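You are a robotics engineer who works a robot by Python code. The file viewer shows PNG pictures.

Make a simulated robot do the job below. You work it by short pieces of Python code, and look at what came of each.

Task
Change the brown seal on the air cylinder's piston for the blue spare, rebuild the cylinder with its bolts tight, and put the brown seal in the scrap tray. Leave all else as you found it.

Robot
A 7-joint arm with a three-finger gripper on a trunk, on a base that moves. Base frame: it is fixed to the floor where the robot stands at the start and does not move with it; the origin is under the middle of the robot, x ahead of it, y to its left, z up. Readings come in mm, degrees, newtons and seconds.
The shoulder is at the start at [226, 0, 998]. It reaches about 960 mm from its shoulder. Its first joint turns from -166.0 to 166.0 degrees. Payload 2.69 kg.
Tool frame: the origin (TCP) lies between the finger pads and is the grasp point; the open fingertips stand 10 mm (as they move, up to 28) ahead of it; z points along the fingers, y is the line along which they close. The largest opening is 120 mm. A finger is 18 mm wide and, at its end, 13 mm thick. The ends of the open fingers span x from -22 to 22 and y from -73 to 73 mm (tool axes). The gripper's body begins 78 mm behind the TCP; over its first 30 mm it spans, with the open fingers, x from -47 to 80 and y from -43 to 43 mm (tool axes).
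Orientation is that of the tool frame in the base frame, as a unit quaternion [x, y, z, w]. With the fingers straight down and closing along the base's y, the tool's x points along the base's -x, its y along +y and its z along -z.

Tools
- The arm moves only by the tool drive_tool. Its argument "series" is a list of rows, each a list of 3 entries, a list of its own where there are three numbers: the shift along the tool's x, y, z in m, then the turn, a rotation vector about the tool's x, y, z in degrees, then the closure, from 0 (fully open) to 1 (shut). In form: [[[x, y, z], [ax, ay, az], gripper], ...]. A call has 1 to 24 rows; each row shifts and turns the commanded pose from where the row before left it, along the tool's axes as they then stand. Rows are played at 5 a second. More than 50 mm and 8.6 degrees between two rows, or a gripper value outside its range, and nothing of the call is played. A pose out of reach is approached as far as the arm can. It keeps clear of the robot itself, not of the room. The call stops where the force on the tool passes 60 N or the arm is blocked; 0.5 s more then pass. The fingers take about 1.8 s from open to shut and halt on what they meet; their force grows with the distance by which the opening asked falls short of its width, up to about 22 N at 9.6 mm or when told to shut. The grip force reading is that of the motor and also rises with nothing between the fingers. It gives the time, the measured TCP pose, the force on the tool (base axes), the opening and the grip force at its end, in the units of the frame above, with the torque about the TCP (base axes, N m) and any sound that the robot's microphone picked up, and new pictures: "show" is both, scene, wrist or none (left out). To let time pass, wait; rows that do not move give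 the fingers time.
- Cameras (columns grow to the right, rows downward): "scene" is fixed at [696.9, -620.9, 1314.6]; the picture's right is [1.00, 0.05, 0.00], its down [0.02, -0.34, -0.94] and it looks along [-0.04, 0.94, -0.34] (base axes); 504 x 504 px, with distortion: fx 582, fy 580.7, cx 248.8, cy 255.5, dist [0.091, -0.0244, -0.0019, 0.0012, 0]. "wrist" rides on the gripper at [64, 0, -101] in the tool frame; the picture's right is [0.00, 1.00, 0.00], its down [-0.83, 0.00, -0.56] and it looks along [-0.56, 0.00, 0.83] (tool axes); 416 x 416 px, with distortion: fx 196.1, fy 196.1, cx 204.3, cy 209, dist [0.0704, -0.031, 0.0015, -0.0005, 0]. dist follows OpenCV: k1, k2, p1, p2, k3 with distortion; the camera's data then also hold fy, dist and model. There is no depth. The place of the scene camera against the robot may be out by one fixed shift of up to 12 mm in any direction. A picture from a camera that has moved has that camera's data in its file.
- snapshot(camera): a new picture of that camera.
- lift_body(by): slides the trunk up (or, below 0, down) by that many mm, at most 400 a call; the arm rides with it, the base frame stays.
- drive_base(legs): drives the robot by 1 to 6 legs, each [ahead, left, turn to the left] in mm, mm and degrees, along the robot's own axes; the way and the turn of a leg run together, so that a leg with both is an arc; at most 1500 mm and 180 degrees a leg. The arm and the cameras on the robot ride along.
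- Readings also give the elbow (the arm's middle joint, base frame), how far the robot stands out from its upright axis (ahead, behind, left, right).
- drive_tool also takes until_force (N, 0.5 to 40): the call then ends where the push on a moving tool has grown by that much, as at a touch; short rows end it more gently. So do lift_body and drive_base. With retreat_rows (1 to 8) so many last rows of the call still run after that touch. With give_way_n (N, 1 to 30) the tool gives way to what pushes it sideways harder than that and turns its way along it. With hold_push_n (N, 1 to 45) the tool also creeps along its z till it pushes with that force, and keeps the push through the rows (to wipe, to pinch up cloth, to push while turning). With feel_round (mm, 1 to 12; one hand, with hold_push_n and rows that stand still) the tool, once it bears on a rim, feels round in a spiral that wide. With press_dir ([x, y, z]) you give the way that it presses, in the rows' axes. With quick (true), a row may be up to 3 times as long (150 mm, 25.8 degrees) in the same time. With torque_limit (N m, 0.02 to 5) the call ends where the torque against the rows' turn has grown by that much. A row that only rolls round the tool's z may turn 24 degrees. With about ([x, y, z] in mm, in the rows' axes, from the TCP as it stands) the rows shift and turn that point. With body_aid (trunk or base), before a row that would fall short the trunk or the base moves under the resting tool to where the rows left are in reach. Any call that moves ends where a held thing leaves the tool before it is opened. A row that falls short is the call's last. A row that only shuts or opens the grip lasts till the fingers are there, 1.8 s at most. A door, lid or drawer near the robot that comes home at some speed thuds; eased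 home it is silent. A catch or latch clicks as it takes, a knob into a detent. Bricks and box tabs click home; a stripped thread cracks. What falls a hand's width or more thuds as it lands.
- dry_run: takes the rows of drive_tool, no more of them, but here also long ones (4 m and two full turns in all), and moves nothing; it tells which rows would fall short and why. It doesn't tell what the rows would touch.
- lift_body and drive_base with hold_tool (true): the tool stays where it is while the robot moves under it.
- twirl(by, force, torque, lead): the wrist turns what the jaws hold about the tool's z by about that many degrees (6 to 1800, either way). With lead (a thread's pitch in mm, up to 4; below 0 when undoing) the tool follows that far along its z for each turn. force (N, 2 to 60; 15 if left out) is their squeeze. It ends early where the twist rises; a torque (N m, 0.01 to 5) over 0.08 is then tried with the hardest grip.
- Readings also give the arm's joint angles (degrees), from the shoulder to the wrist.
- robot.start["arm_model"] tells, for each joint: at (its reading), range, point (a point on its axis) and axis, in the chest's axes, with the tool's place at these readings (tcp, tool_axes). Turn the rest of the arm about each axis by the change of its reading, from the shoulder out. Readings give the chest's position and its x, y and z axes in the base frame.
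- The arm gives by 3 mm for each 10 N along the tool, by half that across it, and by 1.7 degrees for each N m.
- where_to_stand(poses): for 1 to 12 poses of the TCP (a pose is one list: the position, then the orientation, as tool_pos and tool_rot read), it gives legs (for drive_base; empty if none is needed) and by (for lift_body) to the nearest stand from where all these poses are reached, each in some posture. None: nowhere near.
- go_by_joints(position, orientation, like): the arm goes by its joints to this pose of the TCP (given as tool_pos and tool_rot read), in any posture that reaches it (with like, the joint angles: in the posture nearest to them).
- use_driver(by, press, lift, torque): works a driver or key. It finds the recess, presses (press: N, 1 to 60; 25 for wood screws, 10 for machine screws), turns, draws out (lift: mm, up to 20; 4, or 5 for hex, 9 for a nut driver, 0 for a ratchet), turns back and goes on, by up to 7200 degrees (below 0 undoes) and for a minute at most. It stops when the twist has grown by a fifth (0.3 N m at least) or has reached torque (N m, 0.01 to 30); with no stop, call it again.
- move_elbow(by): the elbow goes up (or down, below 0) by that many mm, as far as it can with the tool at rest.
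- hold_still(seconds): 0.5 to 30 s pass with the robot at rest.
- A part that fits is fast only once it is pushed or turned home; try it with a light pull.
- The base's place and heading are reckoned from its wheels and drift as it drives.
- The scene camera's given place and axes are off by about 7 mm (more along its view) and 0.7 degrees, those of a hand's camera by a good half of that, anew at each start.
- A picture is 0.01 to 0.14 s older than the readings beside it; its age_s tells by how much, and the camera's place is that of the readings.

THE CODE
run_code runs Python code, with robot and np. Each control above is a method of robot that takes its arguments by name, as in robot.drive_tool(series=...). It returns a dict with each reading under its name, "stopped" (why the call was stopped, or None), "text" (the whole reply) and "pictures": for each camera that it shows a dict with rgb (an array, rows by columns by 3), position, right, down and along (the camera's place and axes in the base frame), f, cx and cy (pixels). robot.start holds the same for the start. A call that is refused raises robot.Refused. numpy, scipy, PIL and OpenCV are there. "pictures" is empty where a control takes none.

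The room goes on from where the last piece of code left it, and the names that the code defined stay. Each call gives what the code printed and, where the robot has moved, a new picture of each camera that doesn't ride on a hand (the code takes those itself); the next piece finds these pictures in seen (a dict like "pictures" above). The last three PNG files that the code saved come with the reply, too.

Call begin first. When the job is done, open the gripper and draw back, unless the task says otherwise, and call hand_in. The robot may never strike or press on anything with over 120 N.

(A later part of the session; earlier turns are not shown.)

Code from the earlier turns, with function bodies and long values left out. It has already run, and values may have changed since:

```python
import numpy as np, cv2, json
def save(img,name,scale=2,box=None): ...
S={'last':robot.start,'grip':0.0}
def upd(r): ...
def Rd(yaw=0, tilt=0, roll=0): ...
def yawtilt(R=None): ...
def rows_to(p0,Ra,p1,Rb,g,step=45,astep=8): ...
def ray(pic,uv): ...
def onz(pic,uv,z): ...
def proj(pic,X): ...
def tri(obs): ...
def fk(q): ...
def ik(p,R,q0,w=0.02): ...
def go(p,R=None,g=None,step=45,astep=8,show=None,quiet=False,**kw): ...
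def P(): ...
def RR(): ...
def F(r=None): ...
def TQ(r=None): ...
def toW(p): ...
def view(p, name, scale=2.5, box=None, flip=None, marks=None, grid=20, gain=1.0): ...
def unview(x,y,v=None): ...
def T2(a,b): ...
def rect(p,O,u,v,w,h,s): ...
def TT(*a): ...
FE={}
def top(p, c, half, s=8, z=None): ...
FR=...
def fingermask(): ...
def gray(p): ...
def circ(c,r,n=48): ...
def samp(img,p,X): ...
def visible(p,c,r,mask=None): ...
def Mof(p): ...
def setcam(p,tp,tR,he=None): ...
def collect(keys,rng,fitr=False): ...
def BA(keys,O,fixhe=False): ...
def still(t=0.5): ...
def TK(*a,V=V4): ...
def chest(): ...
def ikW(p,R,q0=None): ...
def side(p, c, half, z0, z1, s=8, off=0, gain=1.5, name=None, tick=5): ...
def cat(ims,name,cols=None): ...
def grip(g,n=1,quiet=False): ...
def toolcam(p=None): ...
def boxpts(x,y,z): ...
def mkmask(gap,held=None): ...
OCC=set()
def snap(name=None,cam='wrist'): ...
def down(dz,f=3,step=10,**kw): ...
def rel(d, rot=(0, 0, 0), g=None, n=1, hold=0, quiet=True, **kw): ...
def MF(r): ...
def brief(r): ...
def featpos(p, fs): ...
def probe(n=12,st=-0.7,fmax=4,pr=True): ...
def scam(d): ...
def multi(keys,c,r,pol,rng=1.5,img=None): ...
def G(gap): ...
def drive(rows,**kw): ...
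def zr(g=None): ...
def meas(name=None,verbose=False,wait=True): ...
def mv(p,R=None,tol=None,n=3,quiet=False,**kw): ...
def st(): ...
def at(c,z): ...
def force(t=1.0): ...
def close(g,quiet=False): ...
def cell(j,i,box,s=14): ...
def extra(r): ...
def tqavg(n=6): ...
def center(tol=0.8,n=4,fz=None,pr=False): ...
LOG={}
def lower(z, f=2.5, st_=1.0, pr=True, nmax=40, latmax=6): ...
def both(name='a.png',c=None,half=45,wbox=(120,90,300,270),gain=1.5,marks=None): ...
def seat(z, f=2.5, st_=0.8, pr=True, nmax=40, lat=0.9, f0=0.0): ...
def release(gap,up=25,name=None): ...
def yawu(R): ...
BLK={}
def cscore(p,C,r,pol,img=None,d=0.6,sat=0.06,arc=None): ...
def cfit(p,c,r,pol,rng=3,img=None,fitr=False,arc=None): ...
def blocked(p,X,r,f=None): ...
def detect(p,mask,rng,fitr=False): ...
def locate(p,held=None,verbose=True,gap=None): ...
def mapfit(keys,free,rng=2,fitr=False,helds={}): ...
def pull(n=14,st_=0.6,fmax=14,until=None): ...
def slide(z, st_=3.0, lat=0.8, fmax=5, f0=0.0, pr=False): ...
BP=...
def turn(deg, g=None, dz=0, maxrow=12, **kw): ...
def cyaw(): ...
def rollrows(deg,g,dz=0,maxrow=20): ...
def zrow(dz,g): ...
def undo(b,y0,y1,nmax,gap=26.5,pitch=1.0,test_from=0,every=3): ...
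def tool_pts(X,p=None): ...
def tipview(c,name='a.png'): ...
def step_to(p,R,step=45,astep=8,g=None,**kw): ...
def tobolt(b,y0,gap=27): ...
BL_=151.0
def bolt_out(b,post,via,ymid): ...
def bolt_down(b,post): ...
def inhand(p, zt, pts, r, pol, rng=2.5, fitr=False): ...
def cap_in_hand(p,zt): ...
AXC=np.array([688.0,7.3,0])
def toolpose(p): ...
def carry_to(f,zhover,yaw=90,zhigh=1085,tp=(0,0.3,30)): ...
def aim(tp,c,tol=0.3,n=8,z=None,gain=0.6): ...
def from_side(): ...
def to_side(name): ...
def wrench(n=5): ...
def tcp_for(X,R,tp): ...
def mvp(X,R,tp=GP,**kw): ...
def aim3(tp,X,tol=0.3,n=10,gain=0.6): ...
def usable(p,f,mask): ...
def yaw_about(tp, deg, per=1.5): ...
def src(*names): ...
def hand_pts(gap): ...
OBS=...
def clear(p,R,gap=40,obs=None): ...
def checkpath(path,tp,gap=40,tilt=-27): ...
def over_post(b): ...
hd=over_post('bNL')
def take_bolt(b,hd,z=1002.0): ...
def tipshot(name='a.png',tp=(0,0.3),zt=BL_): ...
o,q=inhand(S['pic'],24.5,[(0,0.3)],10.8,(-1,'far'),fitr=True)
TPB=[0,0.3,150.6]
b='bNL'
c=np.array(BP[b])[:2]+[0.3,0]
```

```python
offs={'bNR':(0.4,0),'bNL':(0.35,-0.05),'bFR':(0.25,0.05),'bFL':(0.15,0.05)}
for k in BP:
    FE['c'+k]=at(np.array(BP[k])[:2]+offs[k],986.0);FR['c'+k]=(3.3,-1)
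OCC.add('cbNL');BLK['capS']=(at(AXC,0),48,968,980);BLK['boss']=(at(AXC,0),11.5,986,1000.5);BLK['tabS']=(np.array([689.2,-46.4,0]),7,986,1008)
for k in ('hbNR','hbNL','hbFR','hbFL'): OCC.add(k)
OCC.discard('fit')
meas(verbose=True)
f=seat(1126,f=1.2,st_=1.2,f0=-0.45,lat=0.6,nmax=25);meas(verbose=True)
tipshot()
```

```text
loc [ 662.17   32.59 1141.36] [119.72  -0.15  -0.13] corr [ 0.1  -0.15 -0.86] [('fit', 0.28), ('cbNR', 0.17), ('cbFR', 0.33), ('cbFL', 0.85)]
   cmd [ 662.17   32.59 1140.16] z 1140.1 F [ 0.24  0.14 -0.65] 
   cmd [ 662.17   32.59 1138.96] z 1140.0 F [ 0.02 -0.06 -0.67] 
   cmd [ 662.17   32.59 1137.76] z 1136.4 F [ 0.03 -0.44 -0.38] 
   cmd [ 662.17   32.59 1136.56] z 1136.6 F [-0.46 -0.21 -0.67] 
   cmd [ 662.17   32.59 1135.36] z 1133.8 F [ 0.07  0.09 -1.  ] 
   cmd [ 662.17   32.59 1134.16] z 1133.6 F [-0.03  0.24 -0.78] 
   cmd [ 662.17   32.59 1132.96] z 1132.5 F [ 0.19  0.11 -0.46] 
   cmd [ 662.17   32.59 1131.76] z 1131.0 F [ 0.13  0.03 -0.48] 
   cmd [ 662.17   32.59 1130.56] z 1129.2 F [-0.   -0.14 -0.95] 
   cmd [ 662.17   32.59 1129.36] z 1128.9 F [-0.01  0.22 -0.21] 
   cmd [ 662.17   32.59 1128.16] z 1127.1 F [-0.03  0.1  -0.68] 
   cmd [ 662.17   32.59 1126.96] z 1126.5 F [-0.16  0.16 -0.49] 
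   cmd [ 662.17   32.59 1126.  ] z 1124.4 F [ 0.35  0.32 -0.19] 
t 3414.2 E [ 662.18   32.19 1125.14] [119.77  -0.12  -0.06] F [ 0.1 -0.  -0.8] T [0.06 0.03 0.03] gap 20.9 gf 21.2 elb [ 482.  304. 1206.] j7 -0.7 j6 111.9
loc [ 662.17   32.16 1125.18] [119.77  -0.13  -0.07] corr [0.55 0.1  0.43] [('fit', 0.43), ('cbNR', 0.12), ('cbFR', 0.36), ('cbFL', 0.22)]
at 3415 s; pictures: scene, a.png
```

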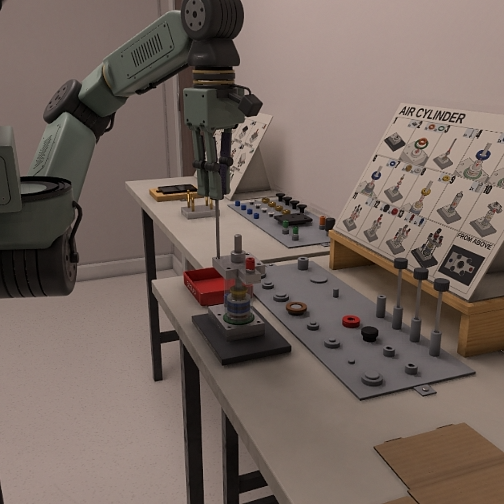

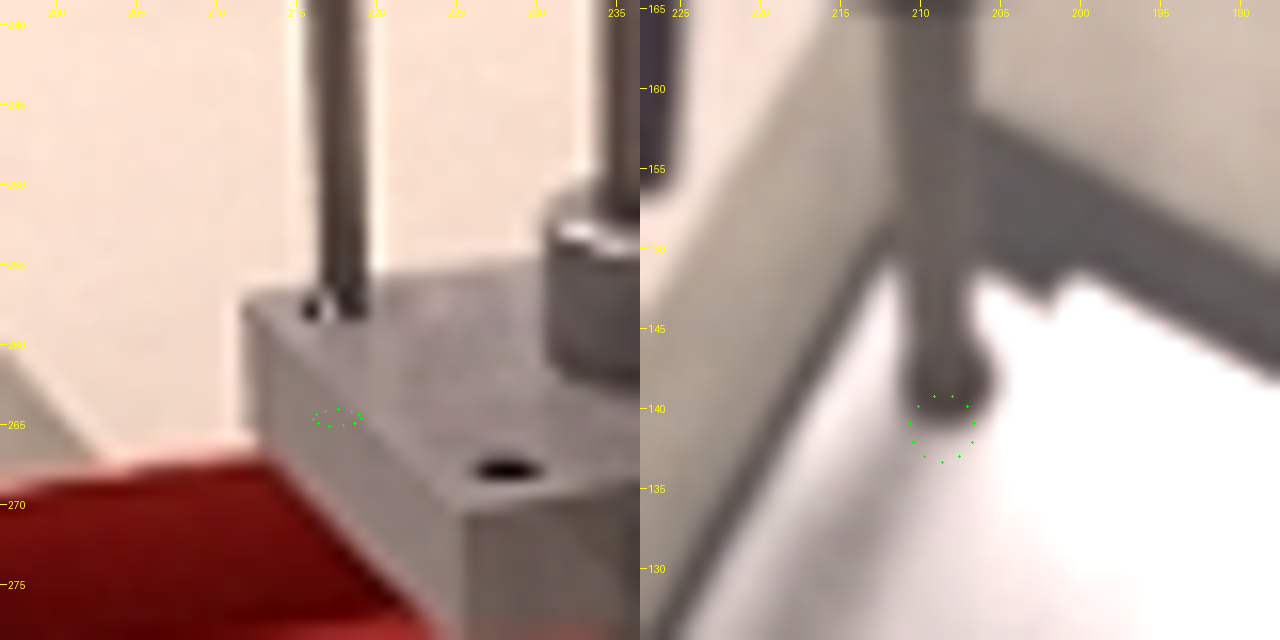

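```python
ok=slide(1040,st_=5,f0=-0.55,fmax=2.0,lat=0.6);assert ok
meas(verbose=True);print('tip',tool_pts(TPB)-at(BP['bNL'],0))
tipshot('b.png')
f=seat(1021,f=1.5,st_=0.9,f0=-0.55,lat=0.6,nmax=30);meas(verbose=True)
tipshot('a.png')
```

```text
worst [-0.35  0.43 -0.63] t 3431.4 E [ 662.53   31.77 1040.19] [119.66  -0.16  -0.08] F [ 0.3 -0.  -0.6] T [ 0.01 -0.02 -0.01] gap 20.9 gf 20.5 elb [ 483.  323. 1163.] j7 -2.6 j6 105.0
loc [ 662.5    31.77 1040.22] [119.66  -0.17  -0.09] corr [ 0.16 -0.17 -0.06] [('C', 0.09), ('fit', 0.23), ('cbNR', 0.57), ('cbFR', 0.29), ('cbFL', 0.5)]
tip [  0.36  -1.25 889.62]
   cmd [ 662.5    31.77 1039.32] z 1038.9 F [ 0.21  0.14 -0.76] 
   cmd [ 662.5    31.77 1038.42] z 1036.8 F [-0.12 -0.56 -0.68] 
   cmd [ 662.5    31.77 1037.52] z 1036.7 F [ 0.15  0.02 -0.79] 
   cmd [ 662.5    31.77 1036.62] z 1036.7 F [ 0.22  0.22 -1.03] 
   cmd [ 662.5    31.77 1035.72] z 1035.7 F [-0.15  0.01 -0.89] 
   cmd [ 662.5    31.77 1034.82] z 1035.7 F [-0.15  0.02 -0.57] 
   cmd [ 662.5    31.77 1033.92] z 1034.1 F [ 0.2   0.16 -0.84] 
   cmd [ 662.5    31.77 1033.02] z 1031.3 F [-0.14  0.09 -0.91] 
   cmd [ 662.5    31.77 1032.12] z 1031.3 F [-0.11  0.19 -0.62] 
   cmd [ 662.5    31.77 1031.22] z 1031.6 F [ 0.15  0.11 -0.64] 
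   cmd [ 662.5    31.77 1030.32] z 1030.9 F [-0.01  0.19 -0.74] 
   cmd [ 662.5    31.77 1029.42] z 1029.6 F [-0.11  0.23 -0.42] 
   cmd [ 662.5    31.77 1028.52] z 1027.0 F [-1.78  1.04 -0.41] 
   cmd [ 662.21   31.94 1027.62] z 1026.5 F [-1.33  1.16 -0.32] 
   cmd [ 661.98   32.14 1026.72] z 1026.5 F [-0.54  0.59 -0.31] 
   cmd [ 661.88   32.25 1025.82] z 1026.5 F [0.14 0.08 2.73] 
   cmd [ 661.88   32.25 1025.82] z 1026.5 F [0.02 0.32 2.31] 
t 3448.6 E [ 661.93   32.57 1026.97] [119.68  -0.17  -0.06] F [-0.  0.  3.] T [-0.01  0.02 -0.04] gap 20.9 gf 20.5 elb [ 483.  328. 1154.] j7 -2.8 j6 104.0
loc [ 661.92   32.58 1026.95] [119.67  -0.17  -0.06] corr [0.32 0.45 0.1 ] [('C', 0.14), ('fit', 0.69), ('cbNR', 0.53), ('cbFR', 0.27), ('cbFL', 0.39)]
at 3449 s; pictures: scene, b.png, a.png
```

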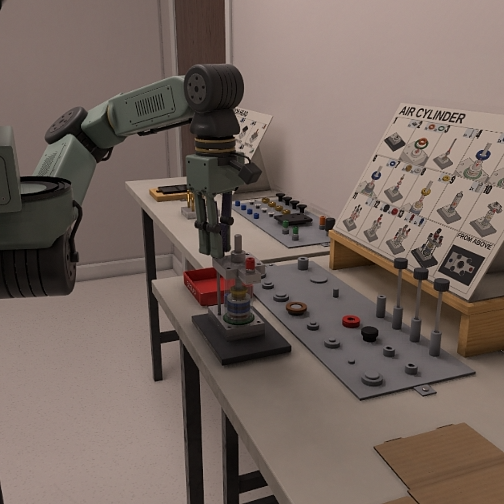

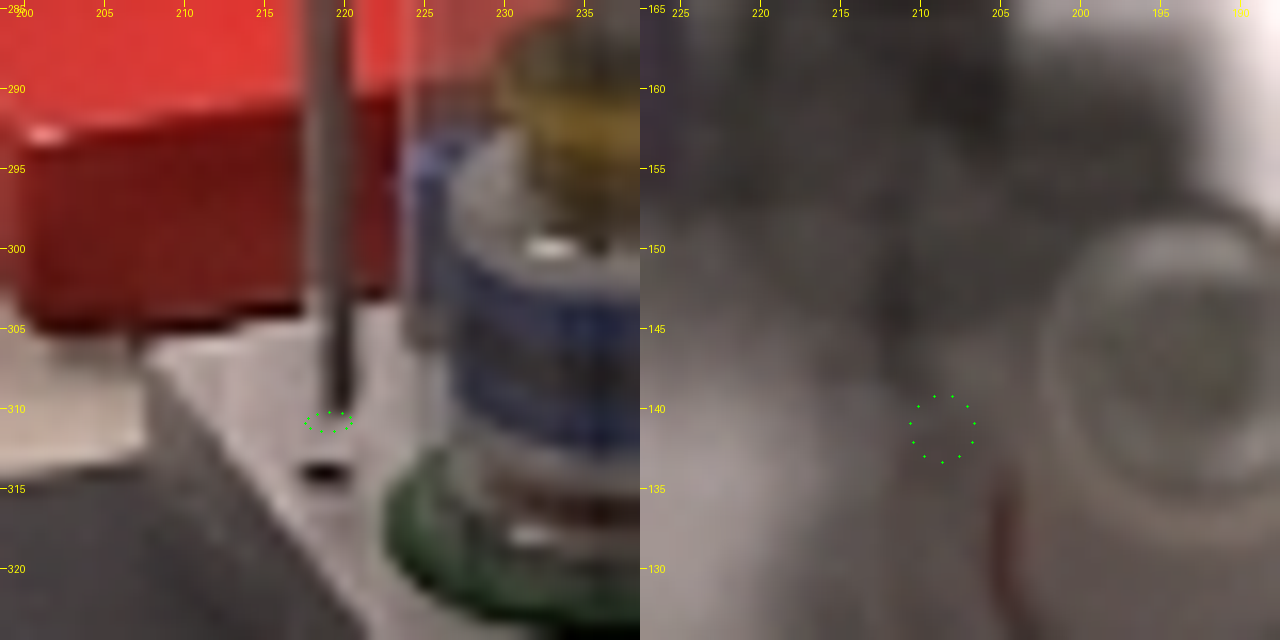

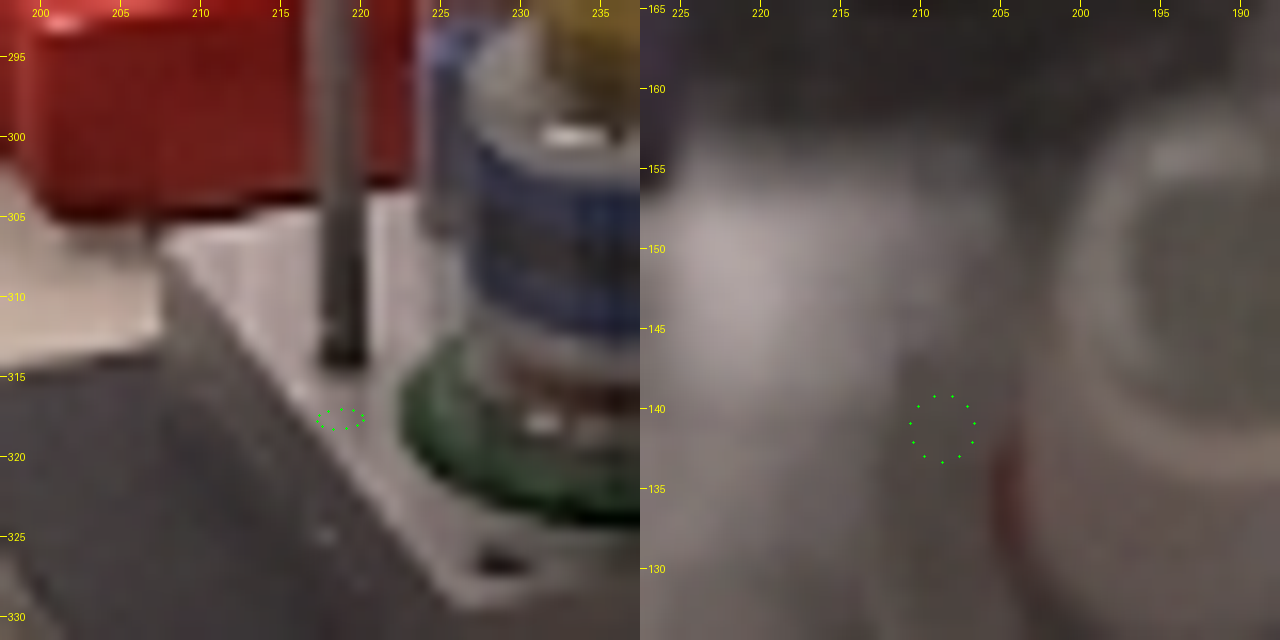

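```python
RANGE={'bNL':(90,148),'bFL':(1,58),'bNR':(74,97),'bFR':(126,150)}
DONE={};Z0={}
def strokes(b,n,gap=26.5,push=0.0,every=3,lim=None,pr=True):
    # starts and ends with open fingers at the upper end of the range
    lo,hi=RANGE[b];d=hi-lo;dz=d/360;go_=G(gap);c=np.array(BP[b])[:2]+CO[b];log=[]
    for i in range(n):
        S['grip']=1.0
        r=drive([zr(1)]+([zrow(-push,1)] if push else [])+rollrows(-d,1,-dz)+[zr(1)]*2);f=MF(r);t=TQ(r);ex=extra(r);DONE[b]+=d
        log.append((int(DONE[b]),np.round(f,1).tolist(),round(float(t[2]),2)))
        if ex or r['stopped']: print(log[-1],ex)
        bad=r['stopped'] or r['finger_gap']<19 or r['finger_gap']>23 or np.hypot(*f[:2])>8 or abs(f[2])>9 or t[2]>0.085 or ex
        S['grip']=go_
        if bad:
            print(log);brief(r);drive([zr()]*2);meas();st();return False
        r=drive(([zrow(push,1)] if push else [])+[zr(go_)]+rollrows(d,go_)+[zr(go_)]*2)
        if r['stopped'] or np.linalg.norm(MF(r))>2: print(log);brief(r);meas();return False
        if i%every==every-1 or np.hypot(*f[:2])>4.5 or i==n-1:
            meas(wait=False)
            e=S['E'][0][:2]-c;a=np.degrees((S['E'][1]*Rd(hi).inv()).magnitude())
            zt=Z0[b]-min(DONE[b],1460)/360
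            if np.hypot(*e)>0.7 or a>0.5 or abs(S['E'][0][2]-zt)>1.0: mv(at(c,zt),Rd(hi),quiet=True)
    if pr: print(log)
    st();return True
def pulltest(up=2.0):
    S['grip']=1.0;drive([zr(1)]);r0=drive([zr(1)]*3);r=drive([zrow(up,1)]+[zr(1)]*4);f=MF(r)
    drive([zrow(-up,1)]+[zr(1)]);S['grip']=G(26.5);drive([zr()]*2)
    print('pull',MF(r0),f,extra(r));return f
def start_thread(b):
    # bolt held, resting on the thread
    lo,hi=RANGE[b];meas();Z0[b]=S['E'][0][2];y=cyaw()
    d=y-lo;r=turn(-d,dz=-d/360);print('first',MF(r),TQ(),extra(r));DONE[b]=d
    center(fz=0.3,tol=0.7,n=2)
    S['grip']=G(26.5);drive([zr()]*2);S['held']=None;meas()
    mv(at(np.array(BP[b])[:2]+CO[b],Z0[b]-d/360),Rd(hi),astep=12,quiet=True)
CO={k:np.array(v)*0.7 for k,v in offs.items()}
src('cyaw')
start_thread('bNL')
ok=strokes('bNL',6,push=0.6)
if ok: pulltest()
```

```text
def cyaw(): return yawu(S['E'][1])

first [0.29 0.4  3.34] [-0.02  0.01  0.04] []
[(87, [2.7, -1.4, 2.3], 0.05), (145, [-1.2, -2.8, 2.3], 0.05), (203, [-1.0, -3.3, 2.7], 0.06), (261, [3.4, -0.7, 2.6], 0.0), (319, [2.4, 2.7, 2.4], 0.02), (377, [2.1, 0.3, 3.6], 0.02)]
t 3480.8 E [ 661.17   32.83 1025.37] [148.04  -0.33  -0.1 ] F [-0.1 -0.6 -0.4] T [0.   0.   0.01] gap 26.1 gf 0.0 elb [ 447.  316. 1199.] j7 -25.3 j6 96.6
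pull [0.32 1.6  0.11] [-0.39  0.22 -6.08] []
at 3485 s; pictures: scene
```

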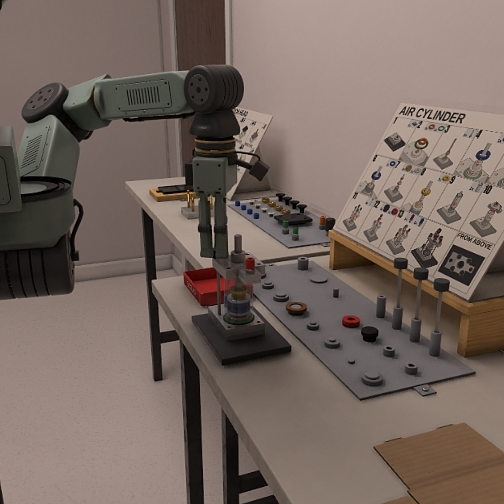

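```python
ok=strokes('bNL',16)
print(DONE)
both('a.png',c=at(BP['bNL'],995),half=25,wbox=(170,140,250,220))
```

```text
[(435, [2.7, -0.2, 0.3], -0.03), (493, [0.3, 0.1, -0.0], 0.0), (551, [4.0, -1.1, 0.4], 0.04), (609, [0.2, -0.0, 0.2], -0.01), (667, [-1.3, -3.1, 0.1], 0.01), (725, [0.5, -0.3, 0.5], -0.02), (783, [0.2, -0.4, -0.2], 0.0), (841, [-0.7, -0.9, 0.4], -0.04), (899, [3.0, -0.6, 0.9], 0.02), (957, [0.0, -0.4, -0.4], -0.01), (1015, [0.7, 0.3, -0.2], -0.04), (1073, [2.7, -1.9, 0.5], 0.02), (1131, [4.5, 1.5, 0.4], 0.02), (1189, [-0.5, -0.4, 0.1], 0.0), (1247, [-0.5, -0.3, 0.2], -0.04), (1305, [5.5, 1.9, 1.1], 0.03)]
t 3548.5 E [ 662.08   33.51 1023.5 ] [147.92   0.25   0.01] F [-0.1 -0.3 -0.1] T [-0.02  0.01 -0.02] gap 26.1 gf 0.0 elb [ 441.  316. 1198.] j7 -24.7 j6 95.9
{'bNL': np.float64(1305.6723442775747)}
at 3549 s; pictures: scene, a.png
```

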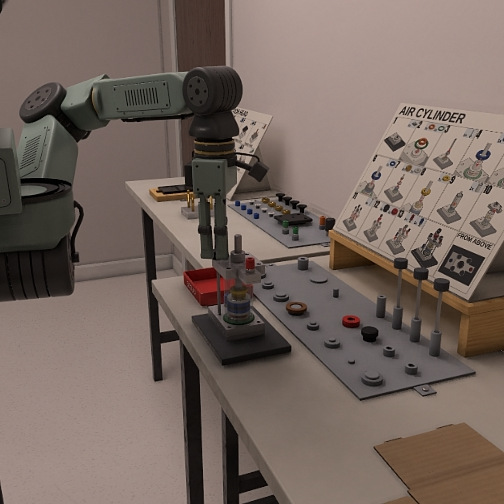

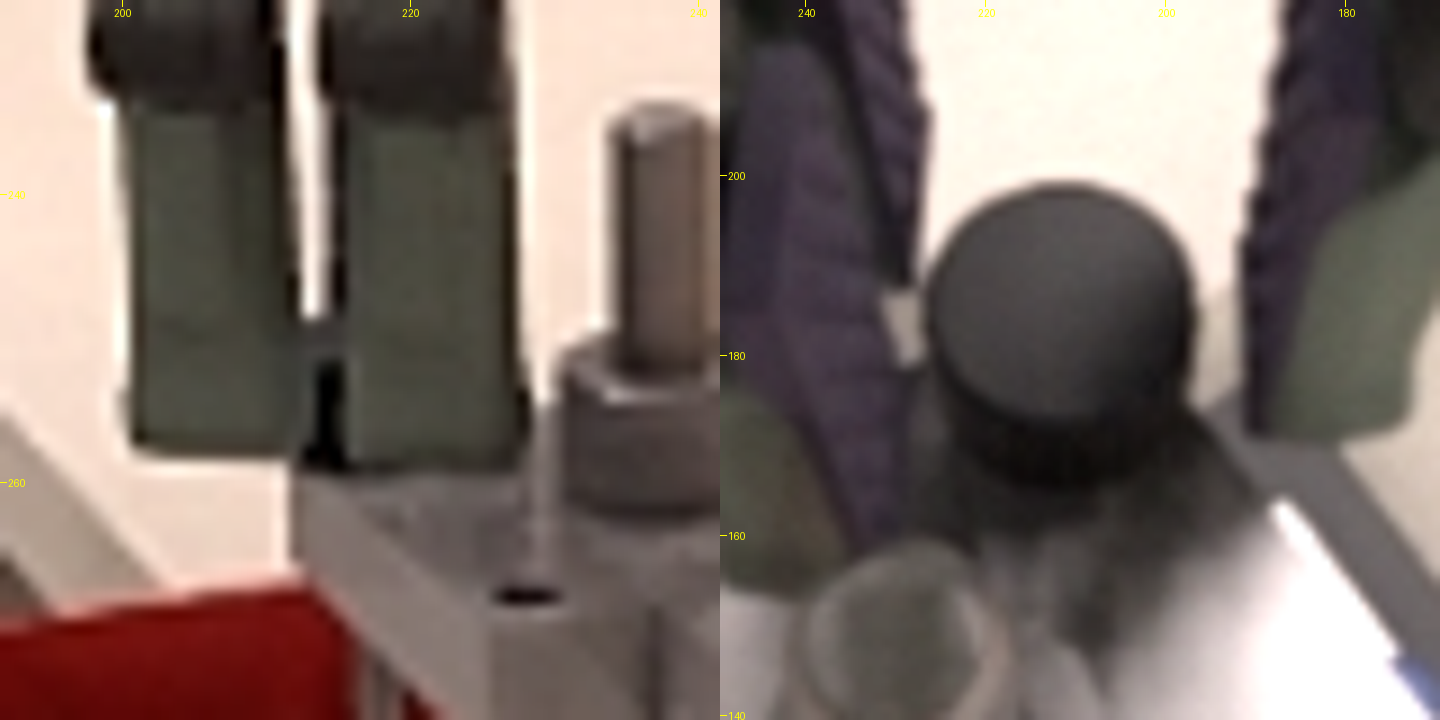

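```python
def leave(b):
    c=np.array(BP[b])[:2];lo,hi=RANGE[b]
    mv(at(c,S['E'][0][2]),Rd((lo+hi)/2),astep=12,quiet=True)
    mv(at(c,1080),step=12,until_force=3,quiet=True)
    BLK[b+'H']=(at(c,0),11,986,999.5);OCC.add('c'+b)
leave('bNL')
mv([780,-60,1085],Rd(90),quiet=True)
hd=over_post('bFR')
```

```text
loc [ 956.92 -164.75 1020.79] [90.02 -0.03  0.05] corr [0.14 0.39 0.03] [('G', 0.08), ('H', 0.13), ('O', 0.12)]
head [ -0.2  -0.8 977.5] 10.8 0.6492686933668114
at 3564 s; pictures: scene, a.png
```

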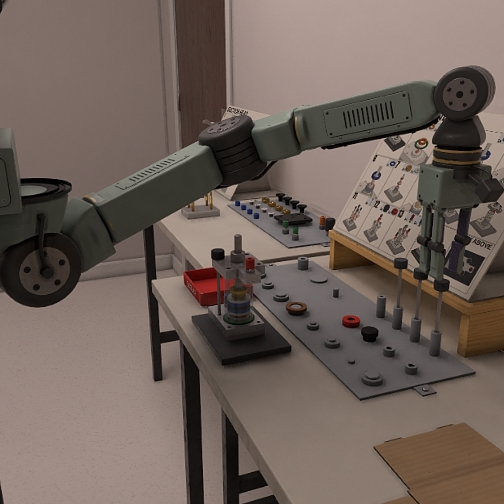

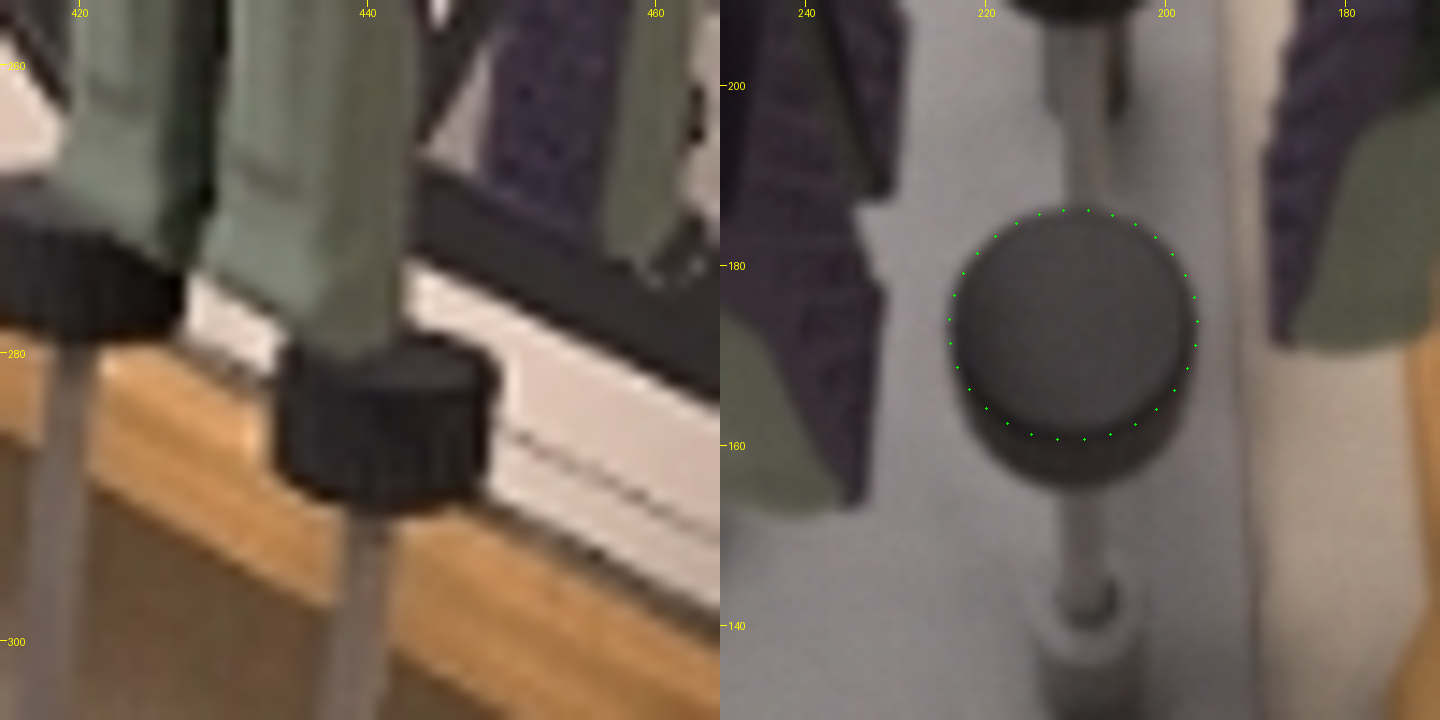

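```python
ok=take_bolt('bFR',hd);assert ok
mv([880,-165,1085],Rd(90),step=15,quiet=True)
mv([790,-40,1132],Rd(120),step=20,quiet=True)
mv([765,-25,1144],Rd(138),step=15,quiet=True)
tipshot('b.png')
b='bFR';c=FE['c'+b][:2];OCC.add('c'+b)
mv(at(c,1144),Rd(138),step=8,tol=0.4,quiet=True);meas(verbose=True)
aim(TPB,c,z=1141.5,n=6);meas(verbose=True);st()
tipshot()
```

```text
t 3570.0 E [ 956.33 -165.55 1001.97] [90.   -0.06  0.05] F [-0.   0.2 -0.3] T [ 0.02 -0.04 -0.03] gap 30.2 gf 0.2 elb [ 705.   83. 1151.] j7 39.5 j6 102.4
t 3573.0 P [ 955.5 -165.3 1001.3] ypr [90.1  0.5 -0.2] F [ 0.2  0.  -0.2] T [-0.01  0.04  0.  ] gap 20.6 gf 20.9 elb [ 707.   84. 1152.] j [-20, 108, 84, 68, 75, 102, 39]  
[ 0.05 -0.12 -0.06]
worst [-0.52 -0.46 -0.58] t 3586.7 E [ 955.73 -164.67 1050.9 ] [90.09  0.48 -0.18] F [ 0.2 -0.1 -0.6] T [ 0.02 -0.01 -0.02] gap 20.6 gf 20.3 elb [ 700.   69. 1170.] j7 41.7 j6 106.2
loc [ 715.5   -17.75 1144.5 ] [138.01  -0.22  -0.24] corr [0.03 0.76 0.02] [('fit', 0.08)]
aim err [-0.11 -0.84] z 992.0 it 5 nf 1 [138.03  -0.18  -0.26]
loc [ 715.39  -17.86 1142.58] [138.03  -0.18  -0.26] corr [ 0.56  0.29 -0.14] [('fit', 0.09)]
t 3604.5 E [ 715.39  -17.86 1142.58] [138.03  -0.18  -0.26] F [ 0.1  0.4 -0.7] T [ 0.01  0.03 -0.01] gap 20.6 gf 20.1 elb [ 531.  261. 1233.] j7 -19.2 j6 109.7
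at 3605 s; pictures: scene, b.png, a.png
```

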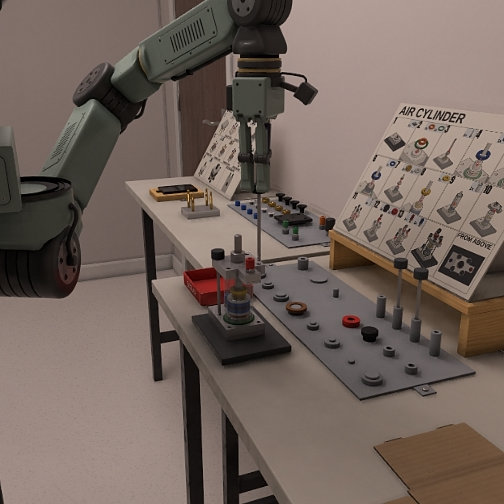

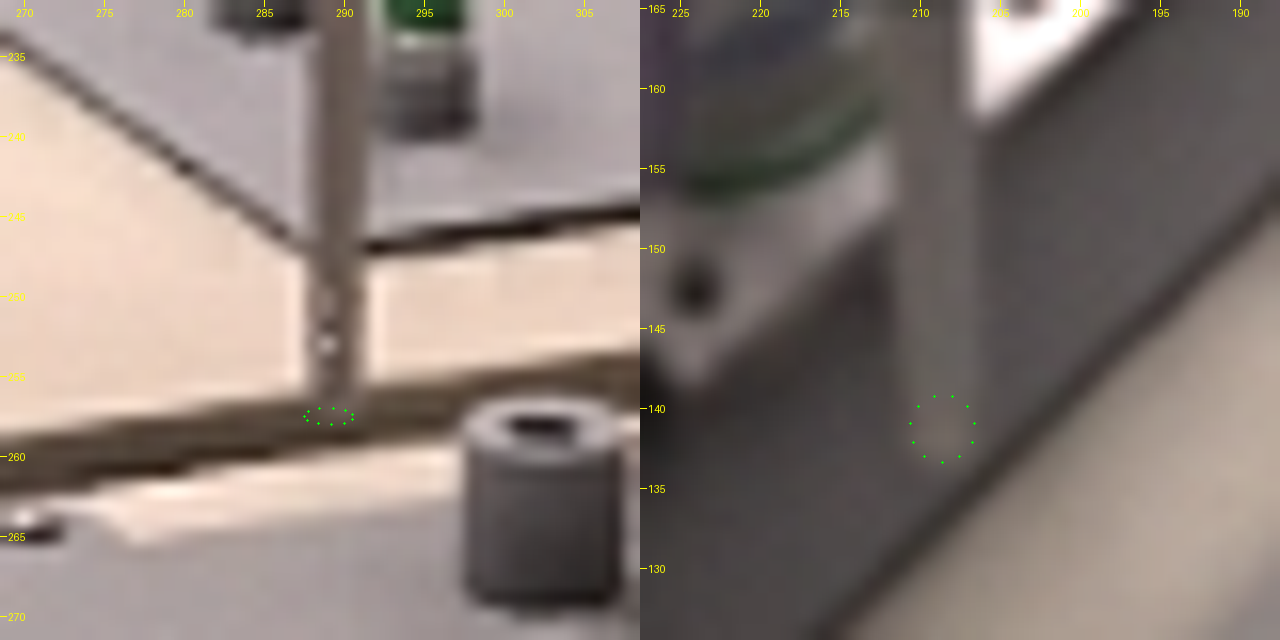

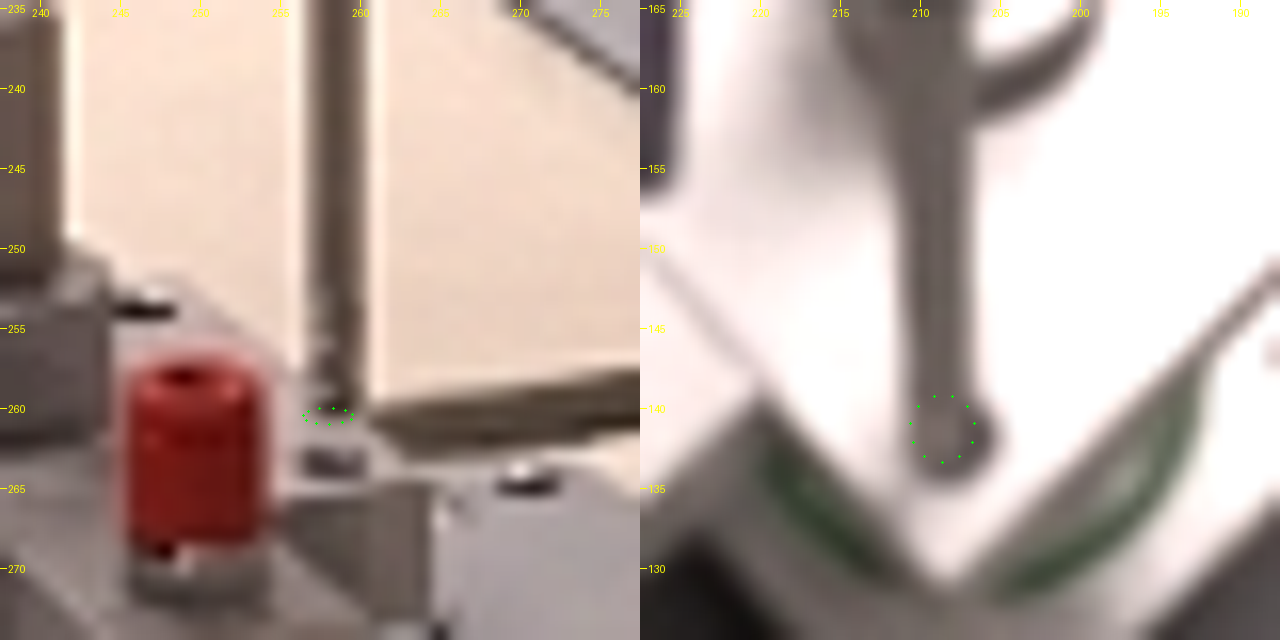

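```python
def insert_bolt(b,corr=(0,0)):
    d=np.array([*corr,0.]);rel(d);S['E']=(S['E'][0]+d,S['E'][1])
    f=seat(1128,f=1.2,st_=1.2,f0=-0.55,lat=0.6,nmax=25,pr=False)
    if S['E'][0][2]>1130: print('not in',f);tipshot();return False
    if not slide(1075,st_=5,f0=-0.55,fmax=2.0,lat=0.6): return False
    c=np.array(BP[b])[:2]+CO[b];lo,hi=RANGE[b]
    print('tip',tool_pts(TPB)-at(BP[b],0),np.round(yawtilt(S['E'][1]),2))
    if not slide(1041,st_=5,f0=-0.55,fmax=2.0,lat=0.6): return False
    e=(tool_pts(TPB)-at(BP[b],0))[:2];print('tip',e)
    if np.hypot(*e)>0.5:
        d=np.r_[-0.7*e,0];rel(d);S['E']=(S['E'][0]+d,S['E'][1])
    f=seat(1021,f=1.5,st_=0.9,f0=-0.55,lat=0.6,nmax=35,pr=False);print(f)
    tipshot();return 1025<S['E'][0][2]<1029
ok=insert_bolt('bFR',(0.1,0.7));print(ok)
```

```text
t 3618.2 E [ 715.6   -17.1  1126.81] [138.03  -0.21  -0.31] F [-0.1 -0.  -0.7] T [-0.02 -0.03  0.02] gap 20.6 gf 21.1 elb [ 533.  269. 1225.] j7 -19.6 j6 108.4
worst [-0.59 -0.72 -0.25] t 3628.8 E [ 715.41  -16.61 1074.41] [138.1   -0.01   0.19] F [ 0.3 -0.3 -0.6] T [-0.02 -0.    0.  ] gap 20.6 gf 20.7 elb [ 535.  278. 1202.] j7 -21.2 j6 103.5
tip [  0.61   1.67 923.81] [138.1   -0.01   0.19]
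worst [-0.31 -0.49 -0.46] t 3635.6 E [ 715.16  -16.42 1041.51] [138.09  -0.02   0.08] F [-0.1  0.  -0.6] T [-0.01 -0.03 -0.02] gap 20.6 gf 20.1 elb [ 535.  286. 1194.] j7 -22.1 j6 100.6
tip [0.33 1.54]
t 3656.3 E [ 715.26  -18.09 1027.13] [138.19  -0.11   0.02] F [-0.1 -0.6  2.4] T [-0.05  0.03  0.  ] gap 20.6 gf 19.7 elb [ 537.  291. 1185.] j7 -22.7 j6 99.2
[ 0.09 -0.51  2.36]
True
at 3656 s; pictures: scene, a.png
```

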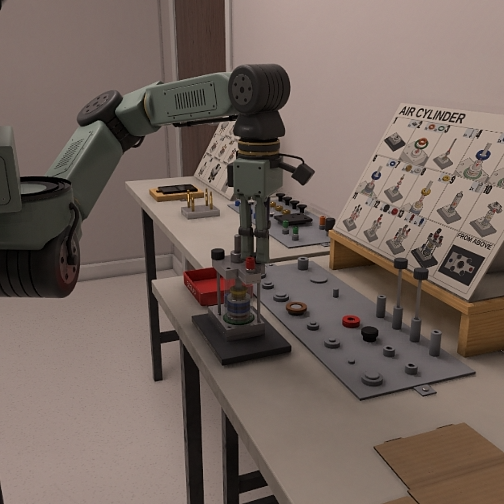

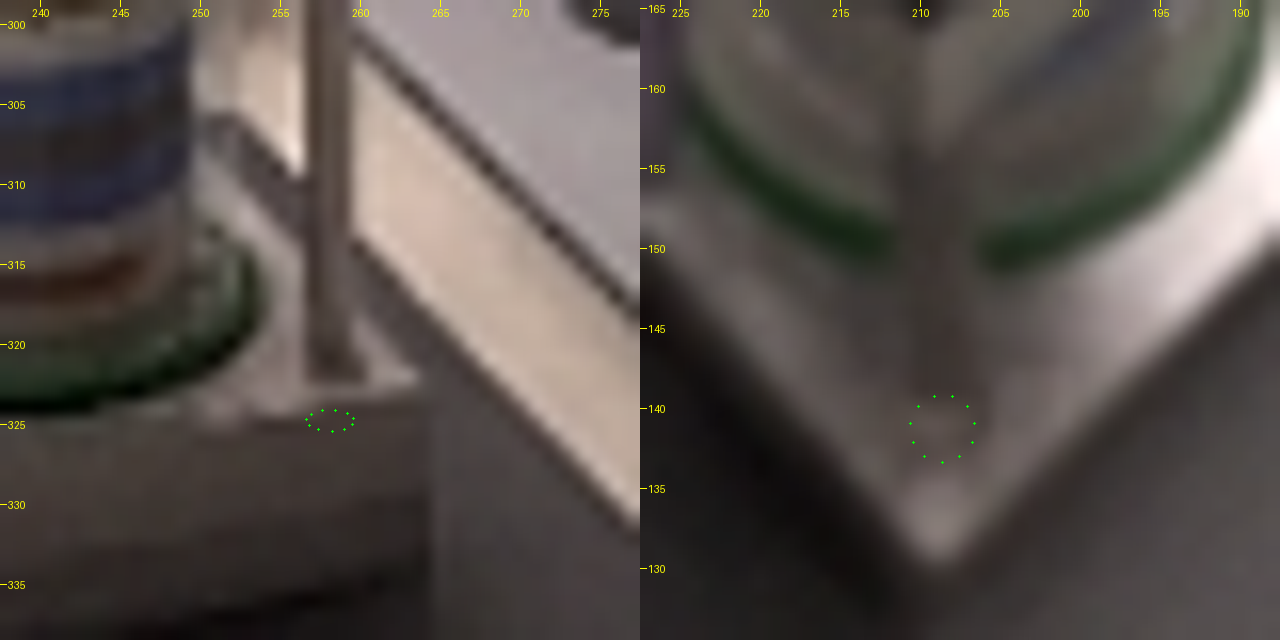

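```python
start_thread('bFR')
ok=strokes('bFR',14,push=0.6,every=5)
if ok: f=pulltest()
```

```text
first [1.15 2.54 1.97] [-0.02  0.05 -0.01] []
[(36, [2.7, -2.0, 2.2], 0.04), (60, [0.1, -0.6, 0.2], -0.01), (84, [0.3, -0.4, 2.5], 0.02), (108, [-0.5, -1.3, -0.2], -0.02), (132, [0.3, -0.9, 0.2], 0.0), (156, [-0.7, -3.8, 0.3], 0.02), (180, [0.8, -0.4, 0.0], -0.02), (204, [2.0, -2.0, 2.8], 0.0), (228, [-2.2, -2.4, 2.2], 0.02), (252, [-0.3, -0.7, -0.2], -0.02), (276, [-1.1, -0.2, -0.3], -0.04), (300, [-0.2, -1.1, 2.9], 0.02), (324, [-0.0, -0.0, -0.7], -0.01), (348, [-0.4, -0.8, 0.0], 0.03)]
t 3711.5 E [ 715.23  -18.17 1025.46] [150.09   0.19   0.03] F [ 0.1  0.1 -0.3] T [ 0.01 -0.03  0.01] gap 26.6 gf 0.0 elb [ 530.  286. 1198.] j7 -33.4 j6 97.0
pull [0.84 0.63 0.28] [-0.24  0.2  -5.86] []
at 3715 s; pictures: scene
```

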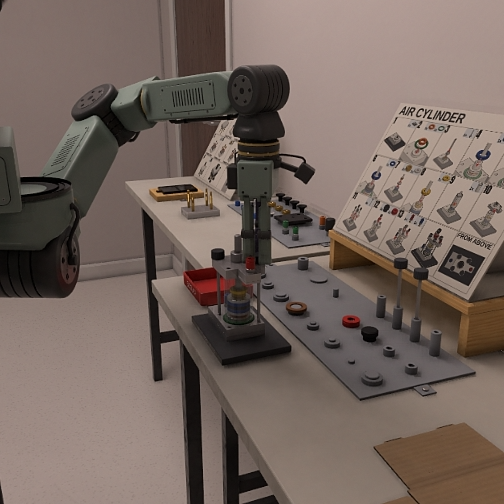

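```python
ok=strokes('bFR',40,every=5)
print(DONE)
```

```text
[(372, [-0.4, -0.8, 0.5], -0.01), (396, [-1.6, -2.6, -0.2], 0.05), (420, [0.2, -0.5, -0.0], 0.01), (444, [0.3, -0.6, 0.0], -0.04), (468, [-1.7, -3.0, -0.0], 0.03), (492, [0.9, 2.7, 0.6], 0.0), (516, [2.6, -1.7, 0.2], 0.01), (540, [0.1, 0.8, -0.3], -0.04), (564, [2.4, 0.4, -0.1], 0.01), (588, [0.6, 1.0, 0.3], 0.01), (612, [0.0, 0.6, -0.0], 0.02), (636, [-0.3, -0.4, -0.1], -0.03), (660, [-0.0, 0.2, 0.2], -0.02), (684, [0.0, -0.2, 0.4], -0.01), (708, [-0.8, -0.3, 3.0], 0.0), (732, [0.5, 2.6, 0.5], 0.03), (756, [0.7, 3.1, 0.5], 0.0), (780, [0.8, 3.3, 0.7], 0.03), (804, [3.0, 1.9, 0.7], 0.03), (828, [0.7, 2.3, 0.2], 0.05), (852, [-1.8, 3.6, 0.2], 0.03), (876, [1.6, -0.9, -0.0], -0.01), (900, [-0.9, -0.4, 0.6], -0.01), (924, [2.1, 1.0, 0.6], -0.01), (948, [2.3, -1.5, 0.1], 0.03), (972, [0.1, 0.9, 0.2], -0.04), (996, [0.5, 2.4, 0.1], 0.03), (1020, [-0.4, 0.9, 0.3], 0.02), (1044, [0.5, 2.1, 0.3], 0.05), (1068, [1.2, 2.7, 0.3], 0.03), (1092, [1.0, 3.3, -0.0], 0.01), (1116, [0.5, 2.1, 0.3], -0.02), (1140, [0.9, 3.1, -0.0], 0.01), (1164, [2.3, -1.2, -0.5], 0.05), (1188, [1.2, 3.0, 0.6], 0.01), (1212, [2.4, -1.2, -0.2], -0.03), (1236, [-0.5, -0.4, -0.3], -0.02), (1260, [0.3, -0.2, 2.8], -0.01), (1284, [3.2, -1.4, 0.3], 0.01), (1308, [0.7, 1.8, 0.1], 0.01)]
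t 3847.2 E [ 714.67  -18.23 1025.03] [150.04   0.25  -0.11] F [0.1 0.1 0.4] T [0.   0.01 0.  ] gap 26.0 gf 0.1 elb [ 534.  287. 1190.] j7 -34.2 j6 98.0
{'bNL': np.float64(1305.6723442775747), 'bFR': np.float64(1308.1772580207025)}
at 3847 s; pictures: scene
```

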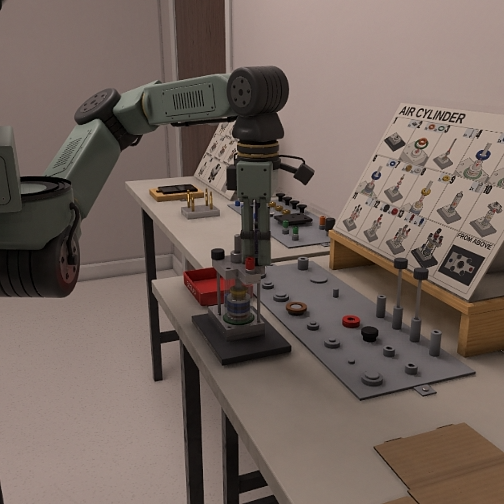

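```python
leave('bFR')
mv([790,-50,1085],Rd(90),quiet=True)
hd=over_post('bFL')
assert np.hypot(*(hd-FE['P2'])[:2])<3.3
ok=take_bolt('bFL',hd);assert ok
mv([880,-65,1085],Rd(90),step=15,quiet=True)
mv([800,30,1132],Rd(50),step=20,quiet=True)
mv([770,60,1144],Rd(30),step=15,quiet=True)
tipshot('b.png')
b='bFL';c=FE['c'+b][:2];OCC.add('c'+b)
mv(at(c,1144),Rd(30),step=8,tol=0.4,quiet=True);meas(verbose=True)
aim(TPB,c,z=1141.5,n=5);meas(verbose=True);st()
tipshot()
```

```text
loc [ 954.16  -66.02 1022.2 ] [90.03 -0.05 -0.17] corr [0.27 0.25 0.17] [('F', 0.17), ('G', 0.07), ('N', 0.1)]
head [ -0.65   2.4  977.5 ] 10.950000000000001 0.7066685714784556
t 3868.4 E [ 954.17  -64.51 1001.23] [89.98 -0.1  -0.28] F [-0.  -0.   0.3] T [-0.01  0.03  0.06] gap 29.9 gf 0.0 elb [ 685.  157. 1133.] j7 44.8 j6 105.4
t 3871.4 P [ 954.   -64.5 1000.9] ypr [90.  -0.1 -0.2] F [ 0.4  0.2 -0.4] T [-0.   -0.01  0.03] gap 21.5 gf 20.3 elb [ 685.  157. 1133.] j [-32, 105, 78, 74, 79, 105, 45]  
[-0.08 -0.15 -0.16]
worst [ 0.41  0.51 -0.64] t 3885.2 E [ 953.59  -63.67 1049.44] [89.98 -0.1  -0.21] F [ 0.1 -0.  -0.7] T [-0.   -0.01 -0.02] gap 21.5 gf 20.2 elb [ 683.  144. 1158.] j7 46.8 j6 109.2
loc [ 713.84   34.05 1144.62] [29.78 -0.11 -0.12] corr [ 0.48  0.19 -0.26] [('fit', 0.28), ('cbNR', 0.38)]
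aim err [ 0.05 -0.21] z 991.0 it 2 nf 2 [29.75 -0.11 -0.08]
loc [ 714.02   33.71 1141.54] [29.75 -0.11 -0.08] corr [ 0.39  0.16 -0.16] [('fit', 0.13), ('cbNR', 0.17)]
t 3900.2 E [ 714.02   33.71 1141.54] [29.75 -0.11 -0.08] F [ 0.1  0.2 -0.5] T [-0.   -0.01  0.01] gap 21.5 gf 20.6 elb [ 512.  287. 1210.] j7 94.3 j6 113.4
at 3900 s; pictures: scene, b.png, a.png
```

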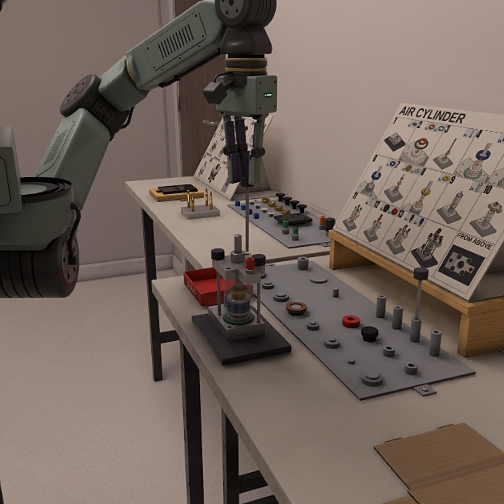

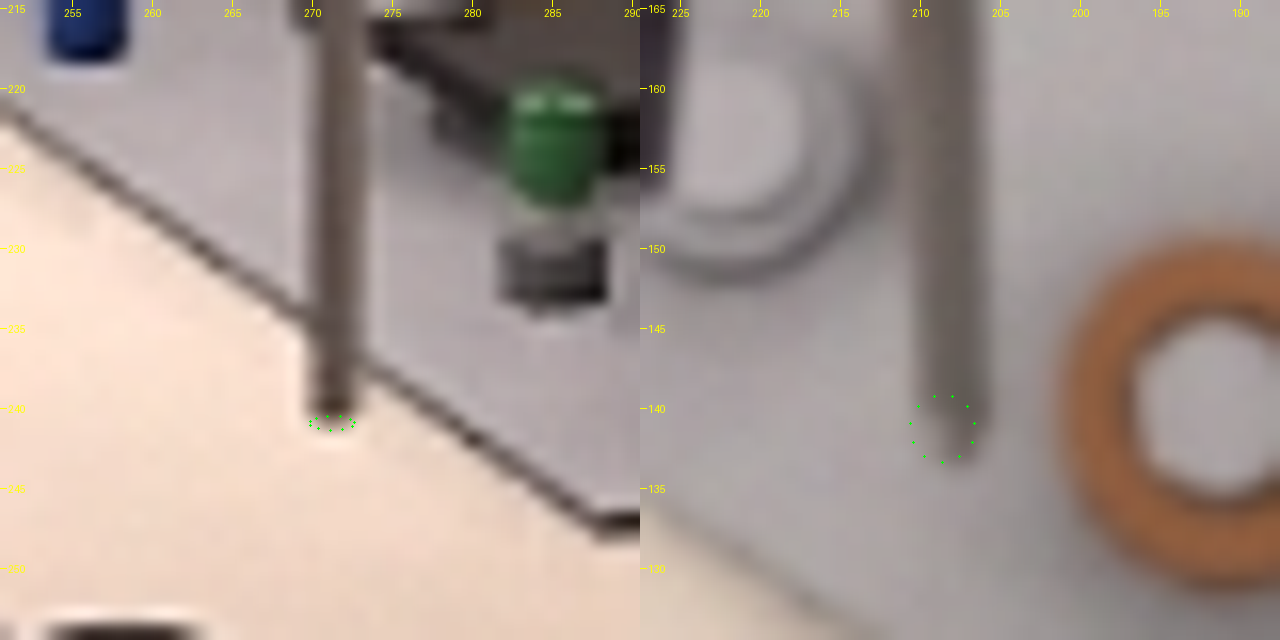

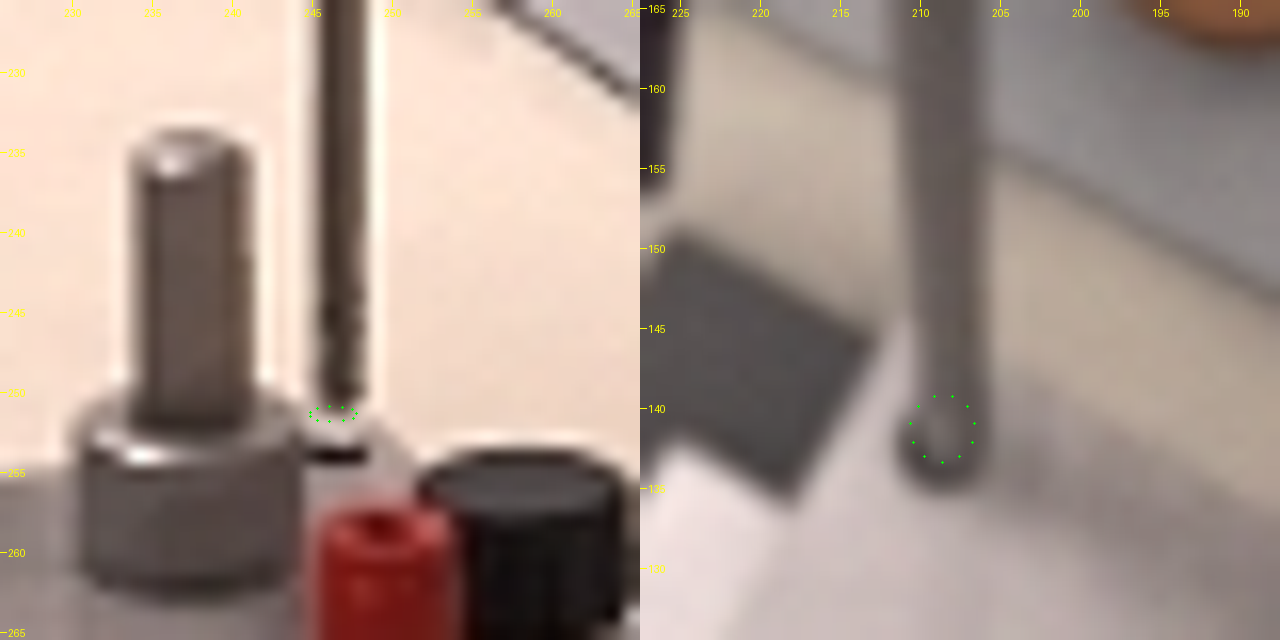

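```python
TPB=[0.1,-0.45,150.6]
ok=insert_bolt('bFL',(-0.45,0.75));print(ok)
if ok:
    start_thread('bFL')
    ok=strokes('bFL',6,push=0.6)
    if ok: f=pulltest()
```

```text
t 3912.9 E [ 713.02   34.67 1128.59] [29.71 -0.1  -0.13] F [-0.6  0.4 -1.1] T [ 0.01 -0.01  0.01] gap 21.5 gf 20.7 elb [ 510.  289. 1207.] j7 93.8 j6 112.4
worst [ 0.36 -0.46 -0.53] t 3923.3 E [ 713.01   34.71 1075.15] [29.71 -0.08 -0.16] F [ 0.4  0.1 -1. ] T [-0.03  0.01  0.02] gap 21.5 gf 20.7 elb [ 509.  308. 1182.] j7 92.4 j6 107.6
tip [ -0.46  -0.03 924.55] [29.71 -0.08 -0.16]
worst [-0.31 -0.47 -0.47] t 3930.1 E [ 713.08   34.15 1040.66] [29.78 -0.14 -0.09] F [-0.2 -0.5 -0.6] T [-0.02 -0.   -0.03] gap 21.5 gf 20.8 elb [ 510.  314. 1162.] j7 91.5 j6 105.0
tip [-0.56 -0.41]
t 3950.8 E [ 713.16   33.19 1027.79] [29.79 -0.08  0.  ] F [ 0.  -0.4  2.7] T [-0.04 -0.02 -0.02] gap 21.0 gf 20.1 elb [ 511.  315. 1158.] j7 91.0 j6 104.0
[0.58 0.04 2.6 ]
True
first [-1.34  0.66  3.1 ] [-0.01  0.04  0.02] []
[(85, [-0.2, -0.0, 3.3], 0.03), (142, [-0.2, -2.4, 2.8], 0.05), (199, [-0.2, -0.2, 2.8], 0.0), (256, [0.2, -0.9, 3.0], -0.02), (313, [-1.2, -3.6, 2.2], 0.04), (370, [1.7, -4.5, 0.4], 0.02)]
t 3981.5 E [ 713.33   34.35 1026.68] [57.93  0.12 -0.09] F [ 0.2 -0.2 -0.2] T [ 0.01 -0.    0.  ] gap 26.4 gf 0.2 elb [ 483.  309. 1196.] j7 67.3 j6 97.4
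pull [ 2.2  -1.44  0.  ] [-0.58 -0.19 -5.97] []
at 3985 s; pictures: scene, a.png
```

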